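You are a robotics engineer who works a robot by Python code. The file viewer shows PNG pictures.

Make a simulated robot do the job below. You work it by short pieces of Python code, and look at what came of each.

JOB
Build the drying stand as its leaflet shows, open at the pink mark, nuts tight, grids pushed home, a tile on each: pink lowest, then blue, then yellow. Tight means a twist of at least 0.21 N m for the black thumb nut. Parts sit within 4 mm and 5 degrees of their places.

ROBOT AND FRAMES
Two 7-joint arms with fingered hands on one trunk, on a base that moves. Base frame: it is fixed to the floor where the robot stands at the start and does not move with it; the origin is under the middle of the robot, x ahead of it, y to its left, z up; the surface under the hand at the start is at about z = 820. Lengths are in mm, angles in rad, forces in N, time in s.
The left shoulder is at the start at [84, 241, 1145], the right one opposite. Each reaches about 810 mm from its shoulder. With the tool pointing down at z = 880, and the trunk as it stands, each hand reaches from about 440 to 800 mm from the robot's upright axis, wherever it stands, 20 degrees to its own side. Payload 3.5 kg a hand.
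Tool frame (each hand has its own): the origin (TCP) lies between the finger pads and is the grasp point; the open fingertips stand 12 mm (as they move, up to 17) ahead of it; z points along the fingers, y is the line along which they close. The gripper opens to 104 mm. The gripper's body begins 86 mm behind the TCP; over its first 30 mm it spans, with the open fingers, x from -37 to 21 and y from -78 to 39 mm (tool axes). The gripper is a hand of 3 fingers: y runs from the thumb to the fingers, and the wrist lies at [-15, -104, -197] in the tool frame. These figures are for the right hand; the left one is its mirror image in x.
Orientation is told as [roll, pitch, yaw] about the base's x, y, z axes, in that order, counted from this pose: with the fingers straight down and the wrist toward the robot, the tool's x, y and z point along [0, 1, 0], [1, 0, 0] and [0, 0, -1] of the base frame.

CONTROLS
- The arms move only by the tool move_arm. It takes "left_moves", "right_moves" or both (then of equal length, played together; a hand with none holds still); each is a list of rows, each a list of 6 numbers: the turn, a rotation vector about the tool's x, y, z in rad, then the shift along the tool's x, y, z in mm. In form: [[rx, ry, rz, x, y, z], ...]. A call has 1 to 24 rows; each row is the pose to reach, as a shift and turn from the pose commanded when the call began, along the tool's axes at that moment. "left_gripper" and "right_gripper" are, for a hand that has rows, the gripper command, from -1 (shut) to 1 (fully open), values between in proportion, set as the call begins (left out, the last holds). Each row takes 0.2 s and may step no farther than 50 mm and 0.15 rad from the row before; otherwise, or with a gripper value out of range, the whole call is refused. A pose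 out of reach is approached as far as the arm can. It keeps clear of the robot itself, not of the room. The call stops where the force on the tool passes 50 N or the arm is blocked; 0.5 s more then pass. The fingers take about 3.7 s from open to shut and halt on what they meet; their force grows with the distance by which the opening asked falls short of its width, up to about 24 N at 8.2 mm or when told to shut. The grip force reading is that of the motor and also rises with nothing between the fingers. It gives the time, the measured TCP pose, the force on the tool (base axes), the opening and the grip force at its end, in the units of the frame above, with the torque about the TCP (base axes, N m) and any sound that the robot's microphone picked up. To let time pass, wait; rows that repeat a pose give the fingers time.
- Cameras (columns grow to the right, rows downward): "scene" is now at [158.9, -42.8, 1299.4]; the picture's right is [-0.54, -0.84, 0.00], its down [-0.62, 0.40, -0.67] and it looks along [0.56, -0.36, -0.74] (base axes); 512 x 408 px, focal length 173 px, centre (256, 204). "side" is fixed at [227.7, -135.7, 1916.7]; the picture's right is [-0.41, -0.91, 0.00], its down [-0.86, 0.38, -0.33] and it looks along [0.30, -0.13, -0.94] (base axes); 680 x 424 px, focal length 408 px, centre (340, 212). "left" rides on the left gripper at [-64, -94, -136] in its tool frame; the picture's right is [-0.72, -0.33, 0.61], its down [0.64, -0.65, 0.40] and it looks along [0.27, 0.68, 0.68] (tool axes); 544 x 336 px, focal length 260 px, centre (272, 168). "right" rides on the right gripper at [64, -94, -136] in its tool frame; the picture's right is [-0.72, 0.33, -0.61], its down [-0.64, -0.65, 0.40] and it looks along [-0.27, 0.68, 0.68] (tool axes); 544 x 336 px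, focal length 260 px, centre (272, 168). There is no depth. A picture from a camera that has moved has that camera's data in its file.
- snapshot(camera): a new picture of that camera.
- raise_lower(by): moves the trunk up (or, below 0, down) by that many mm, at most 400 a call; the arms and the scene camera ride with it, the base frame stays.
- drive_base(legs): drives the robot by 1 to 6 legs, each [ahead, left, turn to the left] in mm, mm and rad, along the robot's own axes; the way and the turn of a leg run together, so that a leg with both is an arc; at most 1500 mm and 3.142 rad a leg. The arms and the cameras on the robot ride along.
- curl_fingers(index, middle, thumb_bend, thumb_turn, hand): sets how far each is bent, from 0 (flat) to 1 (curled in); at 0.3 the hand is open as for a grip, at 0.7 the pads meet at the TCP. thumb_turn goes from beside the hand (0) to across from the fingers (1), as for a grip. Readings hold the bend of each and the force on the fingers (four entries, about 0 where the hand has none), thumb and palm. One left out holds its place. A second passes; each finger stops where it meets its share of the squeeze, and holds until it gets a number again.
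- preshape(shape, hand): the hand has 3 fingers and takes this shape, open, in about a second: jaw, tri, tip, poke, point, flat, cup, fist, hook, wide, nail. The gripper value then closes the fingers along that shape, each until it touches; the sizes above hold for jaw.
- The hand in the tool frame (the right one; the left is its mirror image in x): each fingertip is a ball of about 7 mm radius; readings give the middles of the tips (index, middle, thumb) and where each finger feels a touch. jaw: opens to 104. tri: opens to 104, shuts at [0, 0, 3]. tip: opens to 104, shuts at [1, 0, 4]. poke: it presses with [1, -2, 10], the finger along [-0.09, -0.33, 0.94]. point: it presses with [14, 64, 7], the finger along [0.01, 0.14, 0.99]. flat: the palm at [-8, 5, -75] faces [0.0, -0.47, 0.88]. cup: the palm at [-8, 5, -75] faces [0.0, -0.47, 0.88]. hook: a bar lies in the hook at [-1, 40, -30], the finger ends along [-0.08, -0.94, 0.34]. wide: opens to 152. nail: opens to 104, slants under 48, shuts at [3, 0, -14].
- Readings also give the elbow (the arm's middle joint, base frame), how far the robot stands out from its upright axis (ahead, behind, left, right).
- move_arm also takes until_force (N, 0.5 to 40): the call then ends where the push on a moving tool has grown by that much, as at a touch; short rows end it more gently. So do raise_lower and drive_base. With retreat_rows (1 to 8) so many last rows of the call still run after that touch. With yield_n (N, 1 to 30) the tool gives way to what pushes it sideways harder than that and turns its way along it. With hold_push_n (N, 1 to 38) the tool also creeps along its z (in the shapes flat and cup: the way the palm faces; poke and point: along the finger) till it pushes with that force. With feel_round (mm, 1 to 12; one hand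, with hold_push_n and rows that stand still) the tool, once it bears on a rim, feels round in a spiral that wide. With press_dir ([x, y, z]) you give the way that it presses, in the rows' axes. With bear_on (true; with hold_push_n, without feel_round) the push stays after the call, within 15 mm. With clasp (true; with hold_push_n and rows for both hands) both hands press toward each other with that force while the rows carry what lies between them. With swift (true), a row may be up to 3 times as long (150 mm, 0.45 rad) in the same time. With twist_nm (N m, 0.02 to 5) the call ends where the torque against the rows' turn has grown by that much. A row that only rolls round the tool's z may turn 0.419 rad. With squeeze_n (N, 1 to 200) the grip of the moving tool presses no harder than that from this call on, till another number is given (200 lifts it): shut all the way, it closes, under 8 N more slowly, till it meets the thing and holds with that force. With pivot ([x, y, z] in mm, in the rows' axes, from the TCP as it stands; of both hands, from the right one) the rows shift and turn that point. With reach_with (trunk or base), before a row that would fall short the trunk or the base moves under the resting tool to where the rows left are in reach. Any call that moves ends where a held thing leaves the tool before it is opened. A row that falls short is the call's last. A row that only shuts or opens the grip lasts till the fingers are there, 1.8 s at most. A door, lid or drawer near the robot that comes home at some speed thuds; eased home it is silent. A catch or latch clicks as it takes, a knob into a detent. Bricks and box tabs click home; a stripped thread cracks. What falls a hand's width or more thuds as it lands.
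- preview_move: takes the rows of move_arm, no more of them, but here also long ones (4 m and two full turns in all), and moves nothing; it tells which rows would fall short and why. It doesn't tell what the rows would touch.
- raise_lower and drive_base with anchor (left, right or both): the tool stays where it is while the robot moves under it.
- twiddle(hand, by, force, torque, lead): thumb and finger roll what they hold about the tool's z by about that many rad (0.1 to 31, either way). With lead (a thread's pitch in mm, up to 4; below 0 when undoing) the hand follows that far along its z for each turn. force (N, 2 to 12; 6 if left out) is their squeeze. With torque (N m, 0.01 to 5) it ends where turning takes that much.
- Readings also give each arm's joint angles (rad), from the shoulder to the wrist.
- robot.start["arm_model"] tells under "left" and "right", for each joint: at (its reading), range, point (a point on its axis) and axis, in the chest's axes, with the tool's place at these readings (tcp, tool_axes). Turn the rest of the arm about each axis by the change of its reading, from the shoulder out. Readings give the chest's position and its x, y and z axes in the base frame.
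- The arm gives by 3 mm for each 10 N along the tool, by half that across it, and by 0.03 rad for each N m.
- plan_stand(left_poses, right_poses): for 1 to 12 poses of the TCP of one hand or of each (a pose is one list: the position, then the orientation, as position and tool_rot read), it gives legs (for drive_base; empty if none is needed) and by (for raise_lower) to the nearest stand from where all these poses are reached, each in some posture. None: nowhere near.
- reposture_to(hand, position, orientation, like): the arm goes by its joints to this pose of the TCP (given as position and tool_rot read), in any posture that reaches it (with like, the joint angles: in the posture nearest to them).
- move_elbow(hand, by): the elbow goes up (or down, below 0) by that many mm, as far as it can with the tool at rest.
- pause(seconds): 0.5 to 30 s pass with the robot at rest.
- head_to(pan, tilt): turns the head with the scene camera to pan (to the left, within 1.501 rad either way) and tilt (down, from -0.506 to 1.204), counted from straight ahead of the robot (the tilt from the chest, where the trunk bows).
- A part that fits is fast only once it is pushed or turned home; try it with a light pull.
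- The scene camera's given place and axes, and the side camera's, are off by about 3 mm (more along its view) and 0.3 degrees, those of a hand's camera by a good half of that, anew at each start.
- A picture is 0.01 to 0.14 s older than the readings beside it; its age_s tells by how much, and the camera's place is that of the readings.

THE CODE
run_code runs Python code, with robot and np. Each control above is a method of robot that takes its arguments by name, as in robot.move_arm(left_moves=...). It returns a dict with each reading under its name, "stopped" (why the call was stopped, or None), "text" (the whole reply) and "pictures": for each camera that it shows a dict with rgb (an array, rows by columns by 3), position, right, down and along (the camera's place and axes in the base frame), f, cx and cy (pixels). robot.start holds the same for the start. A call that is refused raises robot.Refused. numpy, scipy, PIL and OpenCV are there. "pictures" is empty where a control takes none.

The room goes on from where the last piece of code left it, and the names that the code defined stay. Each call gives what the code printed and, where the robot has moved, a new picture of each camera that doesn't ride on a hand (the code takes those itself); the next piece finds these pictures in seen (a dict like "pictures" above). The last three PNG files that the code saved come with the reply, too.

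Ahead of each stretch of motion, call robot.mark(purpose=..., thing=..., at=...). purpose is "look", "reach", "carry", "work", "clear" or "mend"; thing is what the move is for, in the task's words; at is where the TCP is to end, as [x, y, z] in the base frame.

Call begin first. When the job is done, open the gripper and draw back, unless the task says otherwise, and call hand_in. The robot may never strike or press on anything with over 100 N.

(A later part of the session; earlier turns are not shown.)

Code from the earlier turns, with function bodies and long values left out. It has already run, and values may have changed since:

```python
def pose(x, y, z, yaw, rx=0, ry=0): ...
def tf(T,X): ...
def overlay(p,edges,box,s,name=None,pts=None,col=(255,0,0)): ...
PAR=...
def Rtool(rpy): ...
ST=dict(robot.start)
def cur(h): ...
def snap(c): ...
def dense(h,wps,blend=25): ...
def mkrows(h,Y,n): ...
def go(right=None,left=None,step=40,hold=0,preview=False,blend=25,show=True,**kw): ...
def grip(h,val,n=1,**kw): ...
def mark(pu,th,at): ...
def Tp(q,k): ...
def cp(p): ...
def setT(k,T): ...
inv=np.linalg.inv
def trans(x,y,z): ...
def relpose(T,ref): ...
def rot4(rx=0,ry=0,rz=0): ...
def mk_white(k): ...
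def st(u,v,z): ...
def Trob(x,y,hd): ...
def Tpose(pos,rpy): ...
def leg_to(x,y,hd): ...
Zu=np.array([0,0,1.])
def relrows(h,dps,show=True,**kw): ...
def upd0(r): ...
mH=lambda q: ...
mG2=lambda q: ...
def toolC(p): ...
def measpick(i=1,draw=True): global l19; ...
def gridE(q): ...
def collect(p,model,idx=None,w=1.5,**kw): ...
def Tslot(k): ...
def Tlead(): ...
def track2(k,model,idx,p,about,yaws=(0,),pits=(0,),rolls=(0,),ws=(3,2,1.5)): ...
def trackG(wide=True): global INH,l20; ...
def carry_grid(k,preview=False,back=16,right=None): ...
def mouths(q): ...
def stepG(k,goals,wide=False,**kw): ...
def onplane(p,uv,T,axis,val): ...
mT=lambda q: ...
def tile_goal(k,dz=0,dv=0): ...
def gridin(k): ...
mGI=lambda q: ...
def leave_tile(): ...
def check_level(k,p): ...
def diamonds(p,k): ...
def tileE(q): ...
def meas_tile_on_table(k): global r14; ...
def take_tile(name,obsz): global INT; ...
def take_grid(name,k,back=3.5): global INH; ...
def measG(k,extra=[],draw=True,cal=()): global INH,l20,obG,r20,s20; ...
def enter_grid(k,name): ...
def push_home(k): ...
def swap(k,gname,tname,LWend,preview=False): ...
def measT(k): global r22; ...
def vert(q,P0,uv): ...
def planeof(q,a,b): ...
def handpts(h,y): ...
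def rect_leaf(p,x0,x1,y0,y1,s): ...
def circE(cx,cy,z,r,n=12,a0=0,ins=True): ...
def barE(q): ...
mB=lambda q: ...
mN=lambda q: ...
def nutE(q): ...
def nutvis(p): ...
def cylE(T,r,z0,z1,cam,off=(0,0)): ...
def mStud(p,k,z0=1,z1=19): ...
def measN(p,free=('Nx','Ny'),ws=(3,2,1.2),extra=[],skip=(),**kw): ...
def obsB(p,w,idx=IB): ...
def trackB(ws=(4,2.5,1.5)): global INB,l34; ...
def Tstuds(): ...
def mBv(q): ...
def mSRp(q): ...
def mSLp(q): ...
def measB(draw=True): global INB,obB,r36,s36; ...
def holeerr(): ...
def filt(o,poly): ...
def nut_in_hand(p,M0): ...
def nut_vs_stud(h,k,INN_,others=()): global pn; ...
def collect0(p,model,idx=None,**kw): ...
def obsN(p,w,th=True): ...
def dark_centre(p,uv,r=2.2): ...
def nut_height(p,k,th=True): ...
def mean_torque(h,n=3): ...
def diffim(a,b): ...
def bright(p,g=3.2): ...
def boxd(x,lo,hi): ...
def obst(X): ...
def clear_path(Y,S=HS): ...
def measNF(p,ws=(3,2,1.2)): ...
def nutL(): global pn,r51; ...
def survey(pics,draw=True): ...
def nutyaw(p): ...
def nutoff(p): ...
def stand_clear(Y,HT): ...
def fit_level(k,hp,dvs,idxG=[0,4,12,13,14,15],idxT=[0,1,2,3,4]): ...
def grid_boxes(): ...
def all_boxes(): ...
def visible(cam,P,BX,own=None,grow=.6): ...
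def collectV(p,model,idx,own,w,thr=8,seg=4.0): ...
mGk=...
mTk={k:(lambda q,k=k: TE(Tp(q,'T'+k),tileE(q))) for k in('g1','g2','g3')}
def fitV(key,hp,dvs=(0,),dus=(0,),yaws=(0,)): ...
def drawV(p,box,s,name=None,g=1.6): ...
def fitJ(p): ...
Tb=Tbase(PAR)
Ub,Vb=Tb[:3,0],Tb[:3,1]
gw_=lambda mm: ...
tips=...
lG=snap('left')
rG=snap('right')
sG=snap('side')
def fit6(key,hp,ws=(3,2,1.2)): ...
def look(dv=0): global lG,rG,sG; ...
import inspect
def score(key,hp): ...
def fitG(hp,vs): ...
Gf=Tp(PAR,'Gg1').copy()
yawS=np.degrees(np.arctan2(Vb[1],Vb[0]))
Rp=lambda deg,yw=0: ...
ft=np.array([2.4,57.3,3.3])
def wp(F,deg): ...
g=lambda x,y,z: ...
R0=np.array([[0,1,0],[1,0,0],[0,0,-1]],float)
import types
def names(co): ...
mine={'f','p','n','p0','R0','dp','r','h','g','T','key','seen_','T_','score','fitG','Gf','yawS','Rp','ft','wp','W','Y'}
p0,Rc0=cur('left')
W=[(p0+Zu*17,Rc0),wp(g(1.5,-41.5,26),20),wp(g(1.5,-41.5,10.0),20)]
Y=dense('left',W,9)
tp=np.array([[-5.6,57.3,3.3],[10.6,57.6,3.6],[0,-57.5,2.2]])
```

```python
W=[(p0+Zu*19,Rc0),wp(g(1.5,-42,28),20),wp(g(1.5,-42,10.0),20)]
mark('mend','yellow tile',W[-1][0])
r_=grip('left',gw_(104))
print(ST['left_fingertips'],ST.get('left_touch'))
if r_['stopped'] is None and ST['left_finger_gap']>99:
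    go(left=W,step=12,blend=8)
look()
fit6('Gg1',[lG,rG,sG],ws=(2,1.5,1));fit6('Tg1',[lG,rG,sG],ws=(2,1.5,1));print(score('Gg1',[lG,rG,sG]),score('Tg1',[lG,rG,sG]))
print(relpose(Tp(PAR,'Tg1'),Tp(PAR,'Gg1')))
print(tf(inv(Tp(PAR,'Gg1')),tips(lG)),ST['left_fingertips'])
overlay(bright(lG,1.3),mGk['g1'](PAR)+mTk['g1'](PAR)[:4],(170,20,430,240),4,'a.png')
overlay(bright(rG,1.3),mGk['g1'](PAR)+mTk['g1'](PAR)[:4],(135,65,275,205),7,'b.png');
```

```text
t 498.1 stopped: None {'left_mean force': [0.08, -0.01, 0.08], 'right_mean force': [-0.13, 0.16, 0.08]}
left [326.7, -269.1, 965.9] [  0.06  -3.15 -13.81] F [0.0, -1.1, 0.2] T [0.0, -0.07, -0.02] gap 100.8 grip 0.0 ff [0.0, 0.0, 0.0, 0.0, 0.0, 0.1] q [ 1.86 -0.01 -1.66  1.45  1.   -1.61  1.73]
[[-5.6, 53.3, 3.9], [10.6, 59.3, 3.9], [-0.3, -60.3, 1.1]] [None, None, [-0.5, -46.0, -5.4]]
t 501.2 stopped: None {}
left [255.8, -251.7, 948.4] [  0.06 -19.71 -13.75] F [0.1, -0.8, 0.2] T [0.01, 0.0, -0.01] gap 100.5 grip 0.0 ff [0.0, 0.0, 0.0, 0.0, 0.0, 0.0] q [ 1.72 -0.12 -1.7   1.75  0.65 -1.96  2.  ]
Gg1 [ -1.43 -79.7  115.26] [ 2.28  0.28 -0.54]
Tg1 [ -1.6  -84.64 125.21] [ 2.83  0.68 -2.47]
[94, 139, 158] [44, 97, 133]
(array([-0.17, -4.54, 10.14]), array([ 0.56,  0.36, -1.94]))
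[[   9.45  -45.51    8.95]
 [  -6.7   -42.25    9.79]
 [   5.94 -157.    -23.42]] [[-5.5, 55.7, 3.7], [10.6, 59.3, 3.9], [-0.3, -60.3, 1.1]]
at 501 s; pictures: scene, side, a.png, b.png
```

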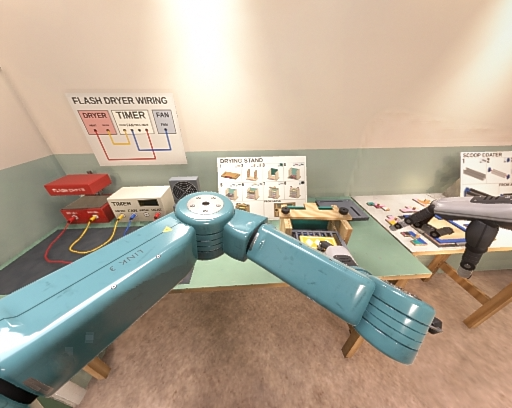

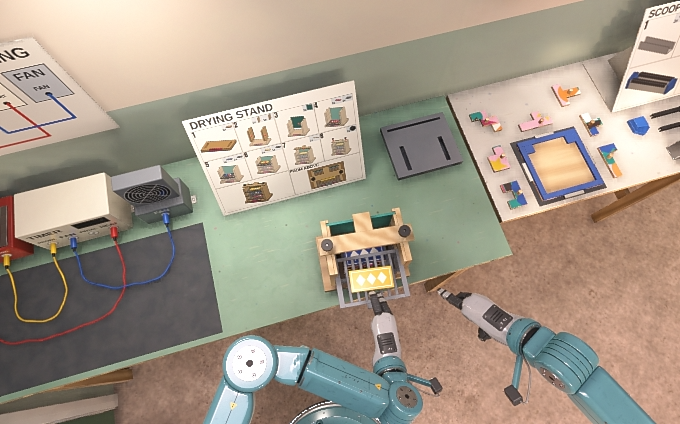

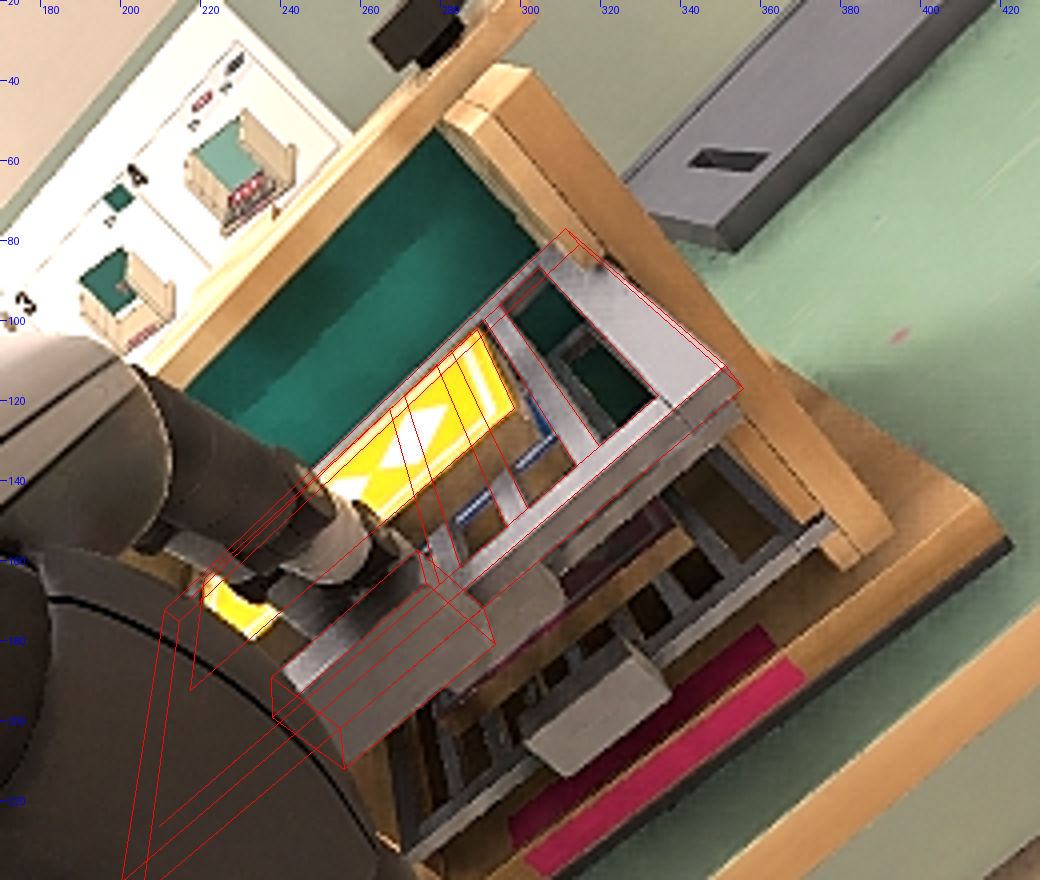

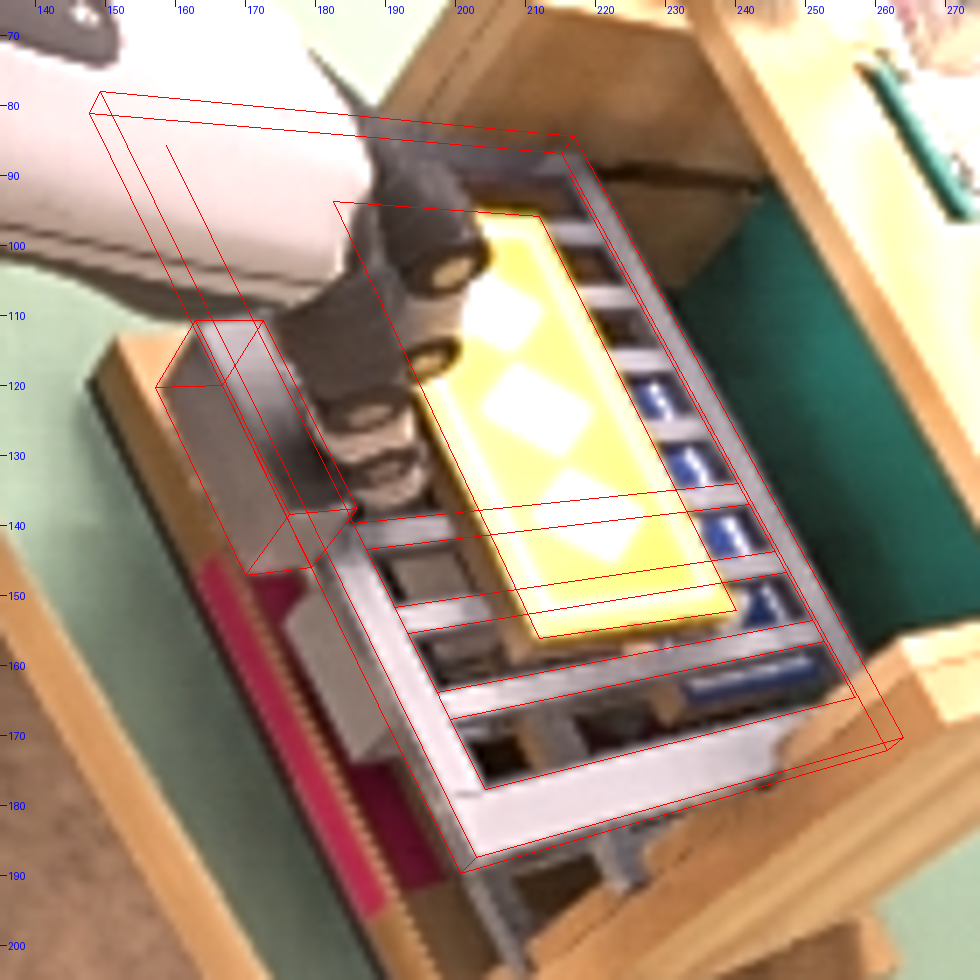

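```python
Gf=Tp(PAR,'Gg1').copy();A_=Gf[:3,:3]
dps=[A_@np.array(x,float) for x in [(4,0.3,0),(10,1.2,-0.4),(13.5,2.8,-1),(14,4.8,-1.2),(14,6.8,-1.2),(14,8.3,-1.2)]]
p0,Rc0=cur('left')
mark('mend','yellow tile',p0+dps[-1])
relrows('left',dps,until_force=3)
look()
T_=Tp(PAR,'Tg1');T_[:3,3]+=A_[:,1]*3.5;setT('Tg1',T_)
fit6('Gg1',[lG,rG,sG],ws=(2,1.5,1));fit6('Tg1',[lG,rG,sG],ws=(3,2,1.5,1));print(score('Gg1',[lG,rG,sG]),score('Tg1',[lG,rG,sG]))
print(relpose(Tp(PAR,'Tg1'),Tp(PAR,'Gg1')))
print(tf(inv(Tp(PAR,'Gg1')),tips(lG)),ST['left_fingertips'])
overlay(bright(lG,1.1),mGk['g1'](PAR)+mTk['g1'](PAR)[:4],(170,40,400,240),4,'a.png')
overlay(bright(rG,1.0),mGk['g1'](PAR)+mTk['g1'](PAR)[:4],(135,65,275,205),7,'b.png');
overlay(bright(sG,1.0),mGk['g1'](PAR)+mTk['g1'](PAR)[:4],(325,235,425,325),10,'c.png');
```

```text
t 502.8 stopped: None {}
left [260.2, -266.9, 948.1] [  0.06 -19.71 -13.75] F [0.9, 0.2, 0.2] T [0.0, 0.01, 0.01] gap 101.8 grip 0.3 ff [0.0, 0.1, 0.0, 0.1, 0.0, 0.1] q [ 1.72 -0.15 -1.7   1.67  0.64 -1.92  1.97]
Gg1 [ -1.23 -79.75 116.04] [ 2.67  0.78 -0.31]
Tg1 [ -1.58 -81.14 125.58] [3.68 0.3  0.67]
[124, 134, 151] [25, 69, 126]
(array([-0.48, -0.95,  9.59]), array([ 1.  , -0.46,  1.  ]))
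[[  23.97  -35.42    9.21]
 [   7.27  -34.42    8.26]
 [  19.74 -149.45  -24.03]] [[-6.1, 58.4, 2.8], [10.6, 59.3, 3.9], [-0.3, -60.3, 1.1]]
at 503 s; pictures: scene, side, a.png, b.png, c.png
```

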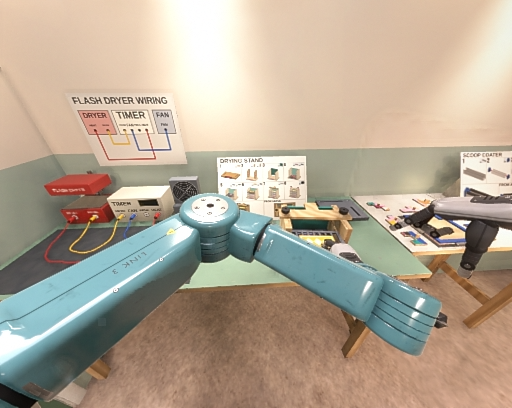

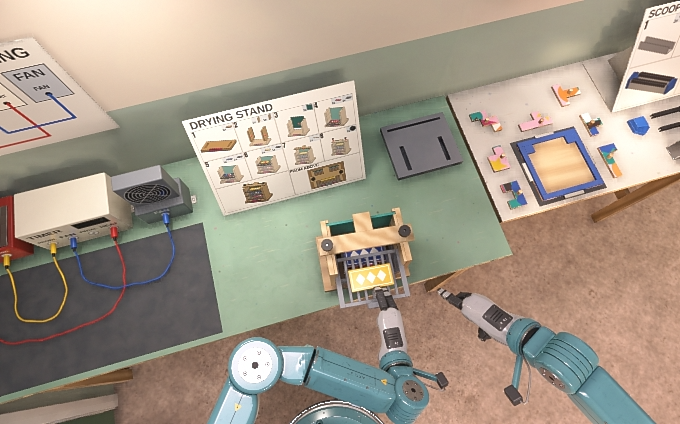

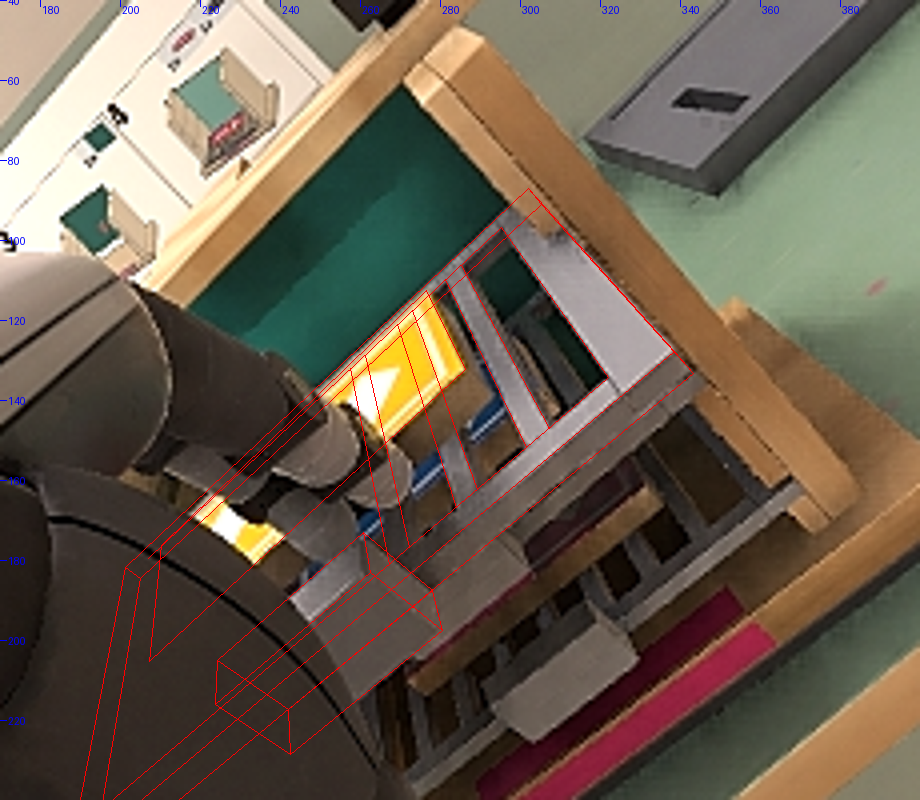

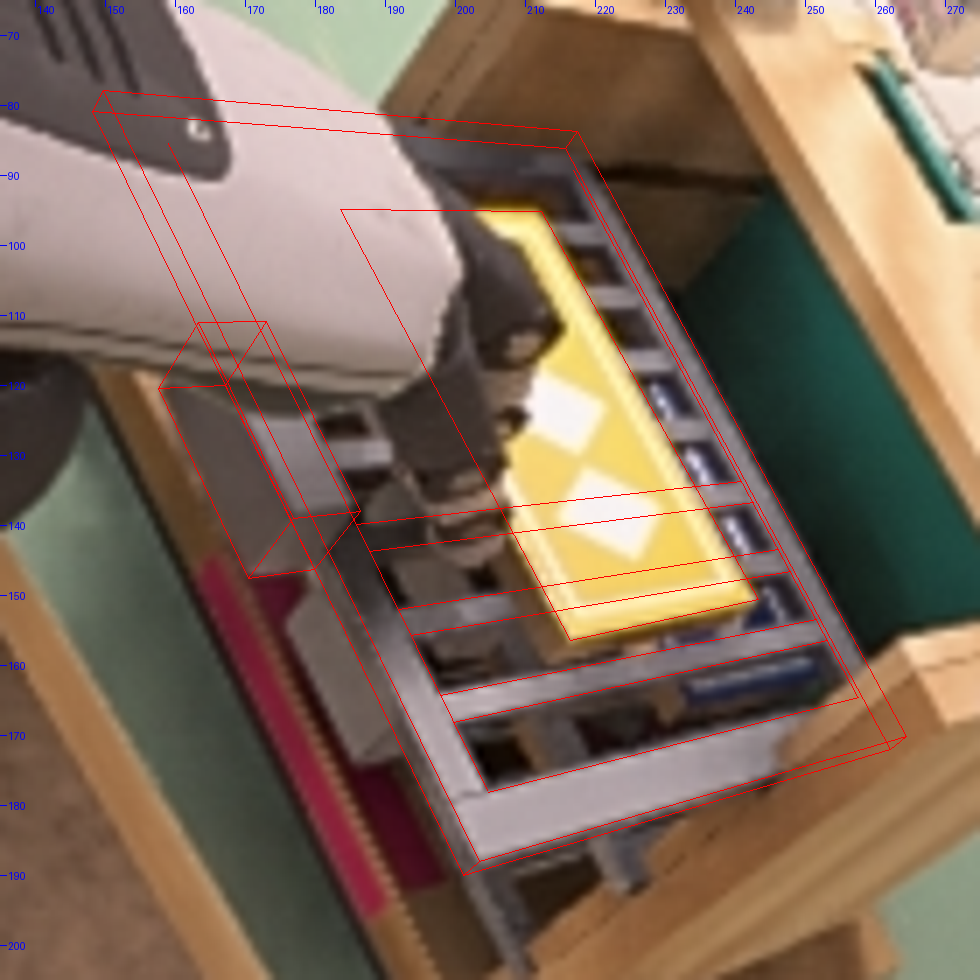

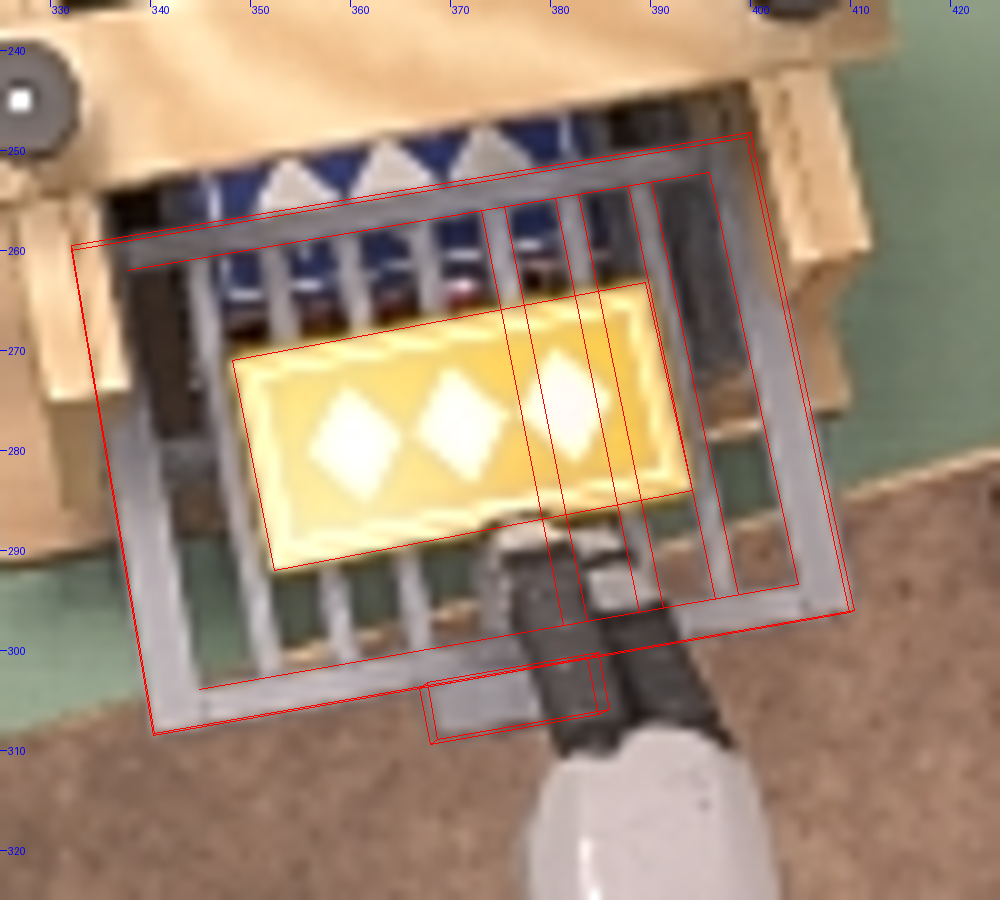

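```python
ft=np.array([2.25,58.9,3.4])
Gf=Tb@trans(-1.3,-79.7,115.4)@rot4(rx=2.4)@rot4(rz=-0.4)
W=[wp(g(15,-39,11),20),wp(g(12,-42,36),20),wp(g(0,-87,34),20),wp(g(0,-87,3.5),20)]
mark('mend','top grid',W[-1][0])
Y=dense('left',W,8)
for y in Y[::10]: print(np.round(tf(inv(Gf),(y[:3]+y[3:].reshape(3,3)@ft)[None])[0],1),end=' ')
print()
go(left=W,step=13,blend=8,preview=True)
go(left=W,step=13,blend=8)
look()
fit6('Gg1',[lG,rG,sG],ws=(2,1.5,1));fit6('Tg1',[lG,rG,sG],ws=(2,1.5,1));print(score('Gg1',[lG,rG,sG]),score('Tg1',[lG,rG,sG]))
print(relpose(Tp(PAR,'Tg1'),Tp(PAR,'Gg1')))
print(tf(inv(Tp(PAR,'Gg1')),tips(lG)),tf(inv(Tb),tips(lG)),ST['left_fingertips'])
for k_ in('g1','g2','g3'):
    gridin(k_);print(k_,relpose(Tp(PAR,'GI'),Tb),PAR['GIz'])
overlay(bright(rG,1.0),mGk['g1'](PAR)+mTk['g1'](PAR)[:4],(115,55,275,205),6,'b.png');
```

```text
[ 15.3 -33.1   9.5] [ 14.5 -39.   15.4] [ 13.3 -40.7  25. ] [ 11.9 -43.3  33.3] [  9.7 -50.8  35.6] [  7.  -60.6  35.2] [  4.4 -70.4  34.7] [  1.8 -80.1  34.2] [  0.2 -86.1  30.1] [  0.  -87.   20.8] [  0.  -87.   10.6] 
10 every row is in reach
left fingertips at the last pose, as now bent (base frame): [[265.0, -258.0, 956.0], [270.0, -241.0, 956.0], [158.0, -225.0, 918.0]]
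t 505.2 stopped: None {}
left [212.8, -239.4, 940.0] [  0.11 -20.4  -13.69] F [0.8, -0.6, -0.2] T [0.01, 0.03, -0.02] gap 101.9 grip 0.0 ff [0.0, 0.0, 0.0, 0.0, 0.0, 0.1] q [ 1.77 -0.2  -1.77  1.82  0.76 -2.01  2.18]
Gg1 [ -1.24 -79.94 115.22] [ 1.98  0.22 -0.32]
Tg1 [ -1.61 -81.11 125.41] [3.09 0.45 0.93]
[114, 146, 164] [64, 105, 124]
(array([-0.4 , -0.82, 10.22]), array([1.11, 0.26, 1.25]))
[[   8.38  -87.35    3.22]
 [  -8.33  -86.34    2.41]
 [   3.94 -200.67  -32.38]] [[   6.65 -167.4   115.39]
 [ -10.05 -166.27  114.69]
 [   1.44 -279.39   75.93]] [[-6.1, 58.4, 2.8], [10.6, 59.3, 3.9], [-0.3, -60.3, 1.1]]
g1 (array([ -1.22,  -5.43, 116.42]), array([0.  , 0.  , 0.71])) 957.7058575186072
g2 (array([-1.41, -5.38, 68.34]), array([0.  , 0.  , 0.71])) 909.626288809468
g3 (array([-1.6 , -5.33, 20.08]), array([0.  , 0.  , 0.71])) 861.3678019603859
at 505 s; pictures: scene, side, b.png
```

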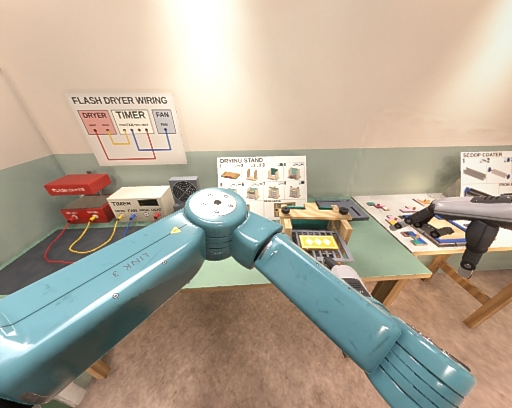

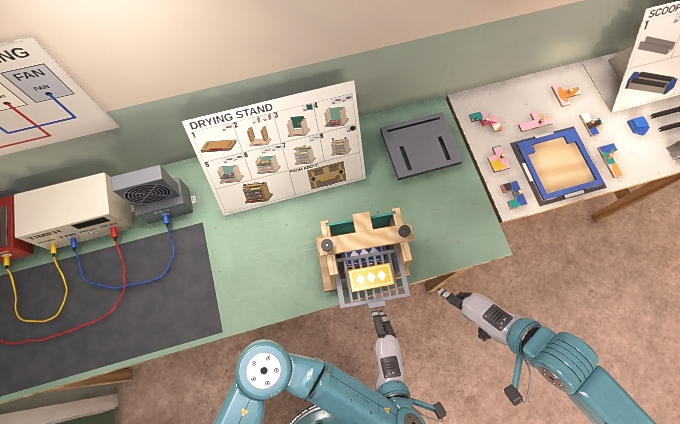

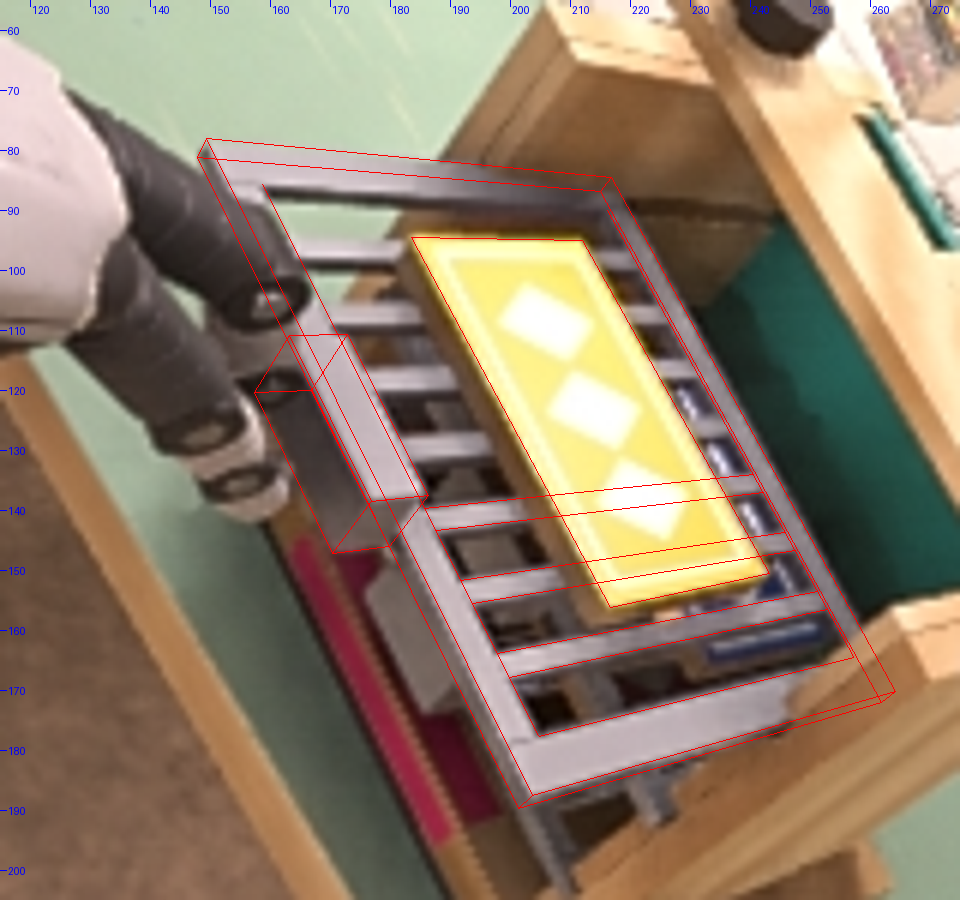

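```python
p0,Rc0=cur('left')
Vd=Vb*np.cos(np.radians(.4))-Ub*np.sin(np.radians(.4))
ss=[4,8,12,20,30,40,50,60,68,73,76,78,79.3,80.3]
dps=[Vd*s+Ub*0.8*s/80+Zu*4.0*min(1,s/45) for s in ss]
mark('mend','top grid',p0+dps[-1])
relrows('left',dps,until_force=3)
print('moved',(cur('left')[0]-p0)@Vb)
look()
def level(k,v,tv,u=-1.2,tu=-1.6):
    gridin(k);z=PAR['GIz'];setT('G'+k,pose(*st(u,v,z),PAR['byaw']+.4));setT('T'+k,pose(*st(tu,tv,z+9.6),PAR['byaw']+.8))
tv_=tf(inv(Tb),tips(lG));print(tv_,ST['left_fingertips'])
v_=tv_[:2,1].max()+79
level('g1',v_,v_-0.9)
fitV('Gg1',[lG,rG,sG],(-2,-1,0,1,2));fitV('Tg1',[lG,rG,sG],(-2,0,2))
drawV(rG,(135,55,315,205),6,'b.png',1.0);drawV(lG,(170,40,470,300),3.5,'a.png',1.3);
```

```text
t 509.5 stopped: None {}
left [290.0, -258.3, 942.8] [  0.11 -20.28 -13.69] F [-0.2, -0.1, 0.4] T [0.0, -0.02, 0.01] gap 101.9 grip 0.1 ff [0.1, 0.3, 0.0, 0.0, 0.0, 0.0] q [ 1.68 -0.07 -1.68  1.68  0.57 -1.89  1.91]
moved 79.4792484235811
[[   6.97  -87.73  118.56]
 [  -9.73  -86.56  117.86]
 [   1.52 -199.72   79.15]] [[-6.1, 58.4, 2.8], [10.6, 59.3, 3.9], [-0.3, -60.3, 1.1]]
Gg1 311 [-0.79 -8.27] -0.43 | others [(308, -8.4), (305, -8.4), (304, -8.4), (303, -8.1)]
Tg1 216 [-1.46 -9.31] 1.12 | others [(216, -9.3), (216, -9.3)]
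at 510 s; pictures: scene, side, b.png, a.png
```

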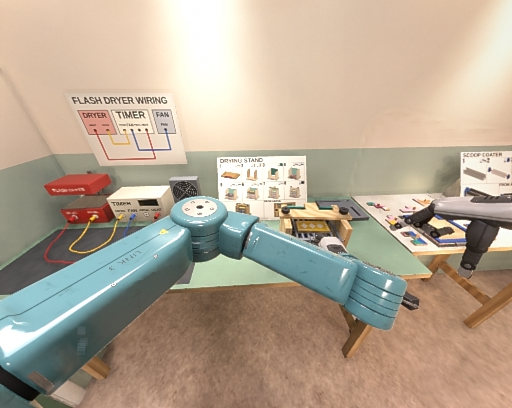

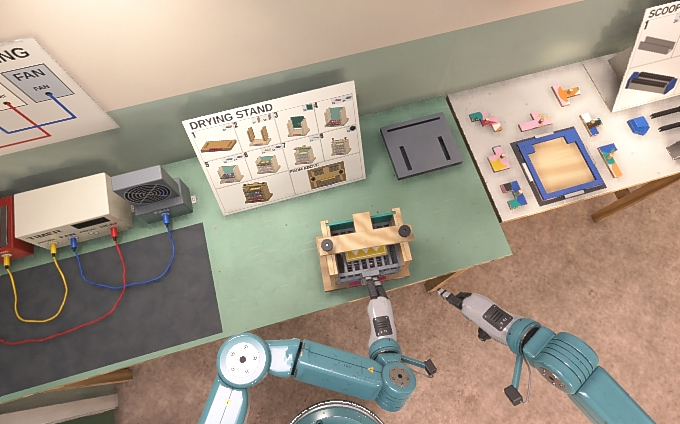

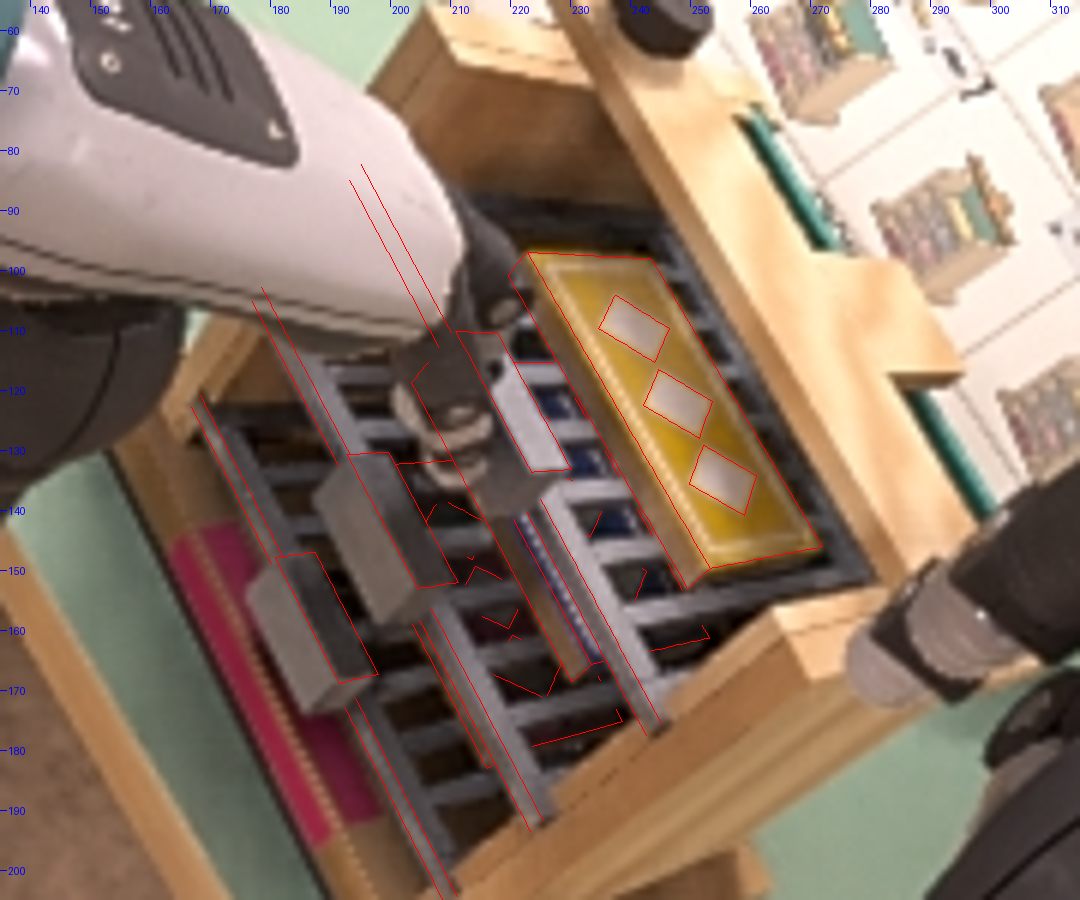

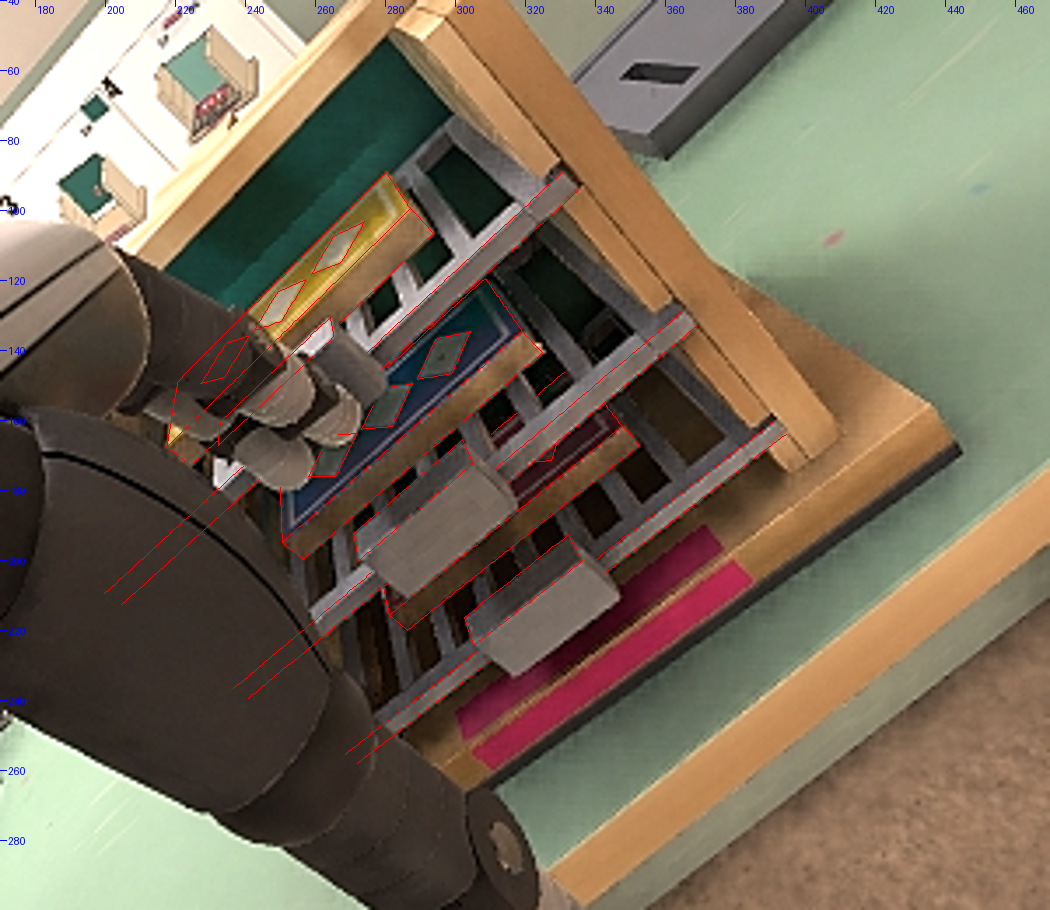

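```python
p0,Rc0=cur('left')
dps=[Vd*s for s in (0.8,1.5,2.1,2.6,3.0)]
mark('mend','top grid',p0+dps[-1])
relrows('left',dps,until_force=1.5)
print('moved',(cur('left')[0]-p0)@Vb)
rP=rG
look()
tv_=tf(inv(Tb),tips(lG));print(tv_,ST['left_fingertips'])
level('g1',-6.3,-7.3)
fitV('Gg1',[lG,rG,sG],(-2,-1,0,1,2));fitV('Tg1',[lG,rG,sG],(-2,0,2))
drawV(rG,(135,55,315,205),6,'b.png',1.0);drawV(lG,(170,40,470,300),3.5,'a.png',1.3);
```

```text
t 510.8 stopped: None {'left_touch': [[-1.9, 65.8, 7.1], [9.4, 67.0, 0.8], None]}
left [294.1, -259.1, 942.7] [  0.11 -20.45 -13.69] F [-1.2, 0.1, 0.1] T [0.0, -0.02, -0.02] gap 101.8 grip 0.1 ff [0.3, 0.9, 0.1, 0.0, 0.0, 0.0] q [ 1.68 -0.07 -1.68  1.68  0.56 -1.88  1.9 ]
moved 4.171812296597589
[[   7.06  -85.23  118.77]
 [  -9.94  -85.28  117.64]
 [   1.51 -197.26   79.48]] [[-6.1, 58.4, 2.8], [10.9, 58.0, 3.9], [-0.3, -60.3, 1.1]]
Gg1 303 [-1.17 -6.39] 0.24 | others [(302, -6.4), (298, -6.4), (297, -6.3), (296, -6.4)]
Tg1 198 [-1.63 -7.29] 1.65 | others [(196, -7.3), (196, -7.3)]
at 511 s; pictures: scene, side, b.png, a.png
```

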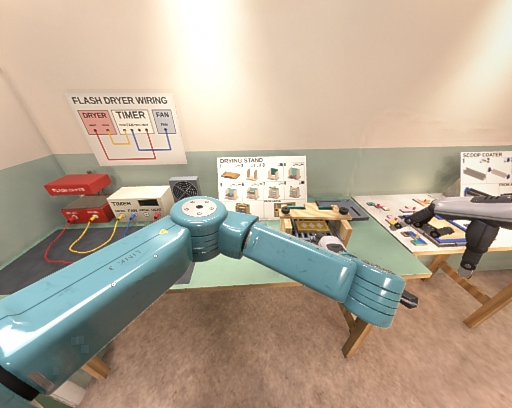

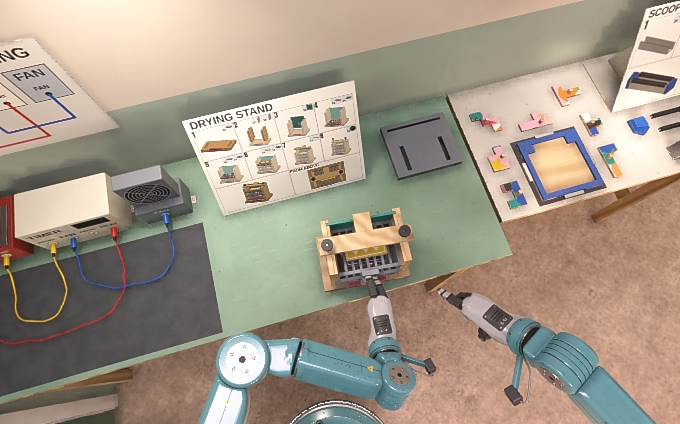

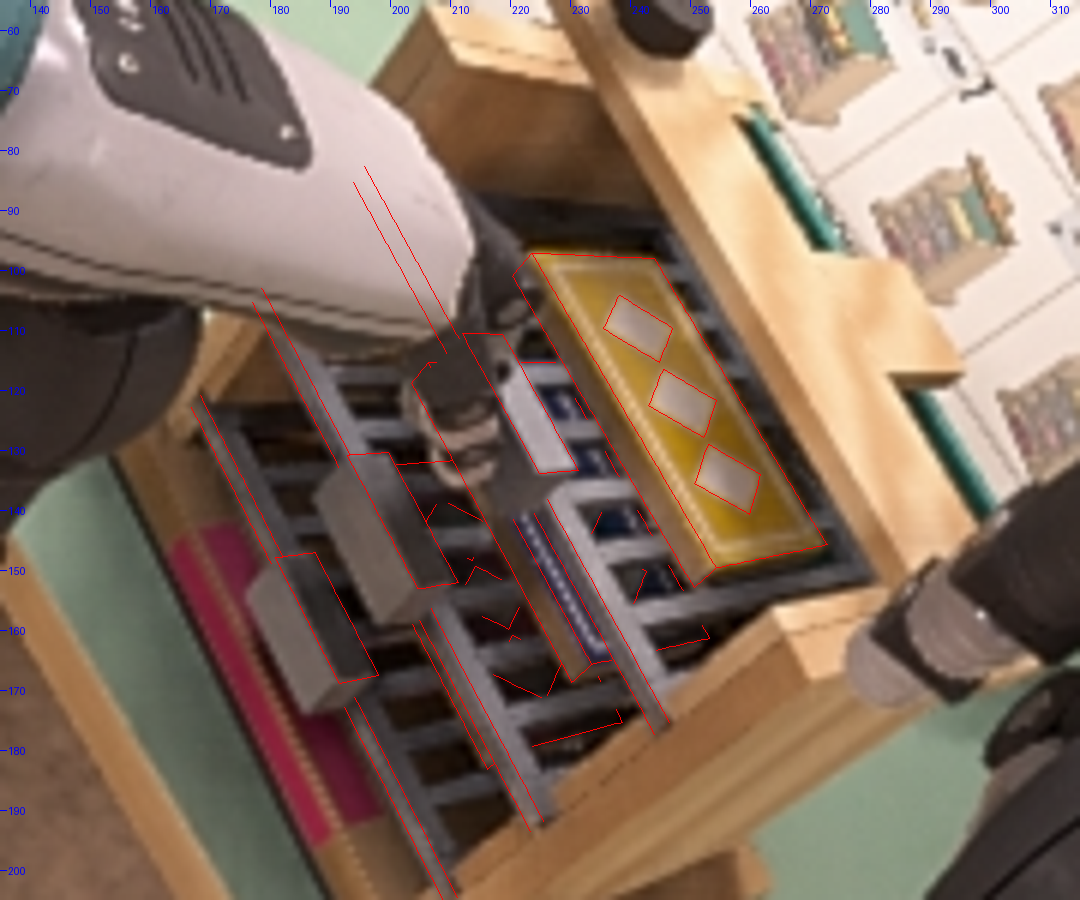

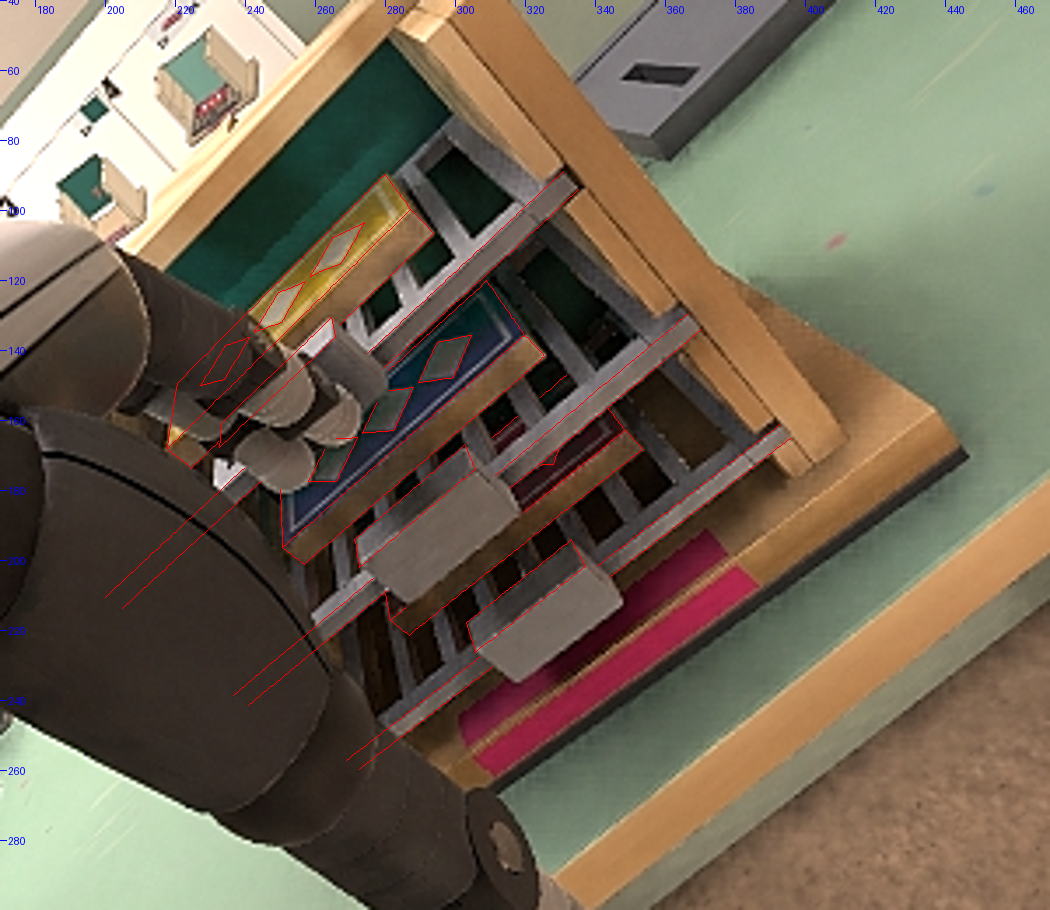

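```python
def onz(p,px,z):
    c=cp(p);d_=np.array(c['along'])+np.array(c['right'])*(px[0]-c['cx'])/c['f']+np.array(c['down'])*(px[1]-c['cy'])/c['f'];o=np.array(c['position']);return o+d_*(z-o[2])/d_[2]
print(tf(inv(Tb),np.array([onz(sG,(326,301.5),822),onz(sG,(420,280.5),822)])))
for k_ in('g2','g3'):
    fitV('G'+k_,[lG,rG],(-2,-1,0,1,2));fitV('T'+k_,[lG,rG],(-2,0,2))
sf=lambda u,v,z: np.array(st(u,v,z))
W=[wp(sf(-1.2,-103,958),21),wp(sf(-1.2,-106,912.5),27),wp(sf(-1.2,-95,912.5),27)]
go(left=W,step=16,blend=8,preview=True)
W3=[wp(sf(-1.2,-106,865),27),wp(sf(-1.2,-84,865),27)]
go(left=W+W3,step=16,blend=8,preview=True)
print(tf(inv(Tb),np.array([cur('left')[0]+cur('left')[1]@ft])))
```

```text
[[-116.32  -99.01  -19.28]
 [ 141.36  -88.83  -19.28]]
Gg2 194 [ -0.49 -12.57] 0.23 | others [(192, -12.6), (191, -12.6), (190, -12.6), (189, -12.5)]
Tg2 77 [ -0.94 -12.2 ] -0.19 | others [(72, -12.1), (72, -12.1)]
Gg3 174 [-0.22 -8.57] 0.33 | others [(174, -8.6), (173, -8.6), (172, -8.6), (169, -8.6)]
Tg3 48 [  0.79 -10.59] 0.01 | others [(47, -10.6), (46, -10.6)]
7 every row is in reach
left fingertips at the last pose, as now bent (base frame): [[333.0, -276.0, 913.0], [337.0, -260.0, 912.0], [231.0, -244.0, 861.0]]
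12 every row is in reach
left fingertips at the last pose, as now bent (base frame): [[343.0, -279.0, 865.0], [348.0, -262.0, 864.0], [241.0, -247.0, 814.0]]
[[ -2.04 -82.46 118.82]]
at 511 s; pictures: scene, side
```

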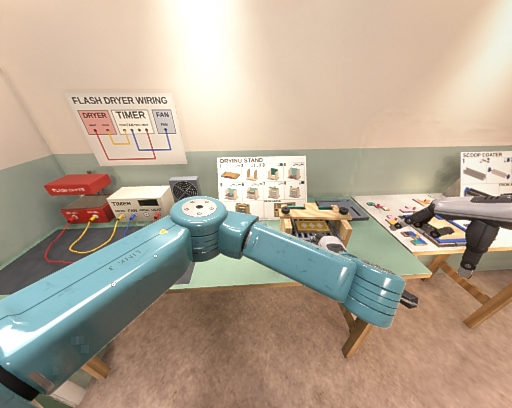

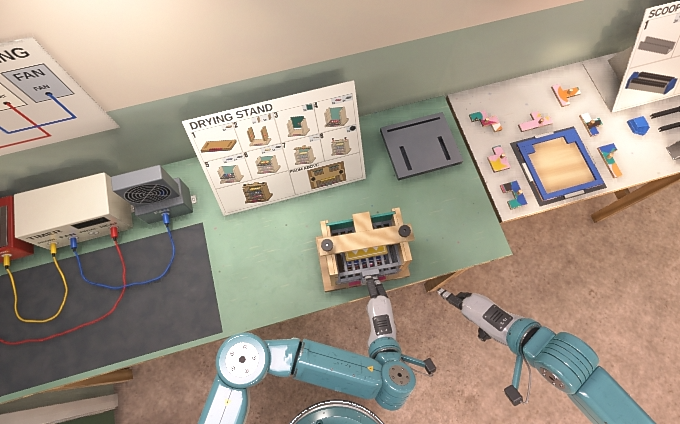

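```python
def pushhome(k_,name):
    global lG
    lG=snap('left');fitJ(lG);tv_=tf(inv(Tb),tips(lG));print(tv_[:2],ST['left_fingertips'])
    D=-84.0-tv_[:2,1].max();print('D',D);assert 3<D<16
    p0,_=cur('left')
    dps=[Vd*s for s in (D*0.3,D*0.55,D-3,D-1.8,D-0.8,D)]
    mark('mend',name,p0+dps[-1])
    relrows('left',dps,until_force=1.8)
    look()
    print(tf(inv(Tb),tips(lG))[:2],ST['left_fingertips'])
mark('mend','middle grid',W[-1][0])
go(left=W,step=14,blend=8)
pushhome('g2','middle grid')
level('g2',-6.5,-6.5,-0.5,-0.9)
for k_ in('g1','g2','g3'):
    fitV('G'+k_,[lG,rG],(-2,-1,0,1,2));fitV('T'+k_,[lG,rG],(-2,0,2))
drawV(rG,(135,55,315,205),6,'b.png',1.0);drawV(lG,(170,0,470,260),3.5,'a.png',1.3);
```

```text
t 512.8 stopped: None {}
left [282.7, -257.5, 888.7] [ -0.11 -26.76 -14.04] F [0.3, 0.4, 1.1] T [0.01, 0.0, -0.02] gap 100.0 grip 0.0 ff [0.0, 0.1, 0.0, 0.1, 0.0, 0.1] q [ 1.41 -0.09 -1.69  1.66  0.18 -1.95  1.84]
[[  8.27 -98.27  70.66]
 [ -9.42 -97.33  69.83]] [[-6.1, 58.4, 2.8], [11.6, 58.8, 3.9], [-0.3, -60.3, 1.1]]
D 13.329039800594614
t 514.4 stopped: None {'left_touch': [None, [10.6, 65.5, 4.9], None]}
left [295.3, -260.1, 888.0] [ -0.11 -26.76 -14.15] F [-0.9, 0.8, -0.6] T [-0.03, -0.04, 0.03] gap 99.8 grip 0.0 ff [0.1, 0.9, 0.0, 0.0, 0.0, 0.0] q [ 1.38 -0.07 -1.65  1.63  0.13 -1.92  1.78]
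[[  8.55 -85.41  71.03]
 [ -8.14 -84.9   69.01]] [[-6.1, 58.4, 2.8], [10.6, 57.9, 4.8], [-0.3, -60.3, 1.1]]
Gg1 181 [-1.2  -6.38] 0.29 | others [(181, -6.4), (180, -6.4), (179, -6.4), (178, -6.4)]
Tg1 124 [-1.64 -7.37] 1.75 | others [(124, -7.4), (124, -7.4)]
Gg2 128 [-0.02 -5.92] -0.16 | others [(127, -5.7), (125, -5.8), (124, -5.9), (122, -6.0)]
Tg2 66 [-0.97 -6.34] 0.38 | others [(61, -5.9), (61, -5.8)]
Gg3 167 [ 0.03 -8.31] 0.02 | others [(167, -8.3), (165, -8.3), (165, -8.3), (164, -8.3)]
Tg3 70 [ 0.95 -9.62] -0.96 | others [(69, -9.7), (66, -9.6)]
at 514 s; pictures: scene, side, b.png, a.png
```

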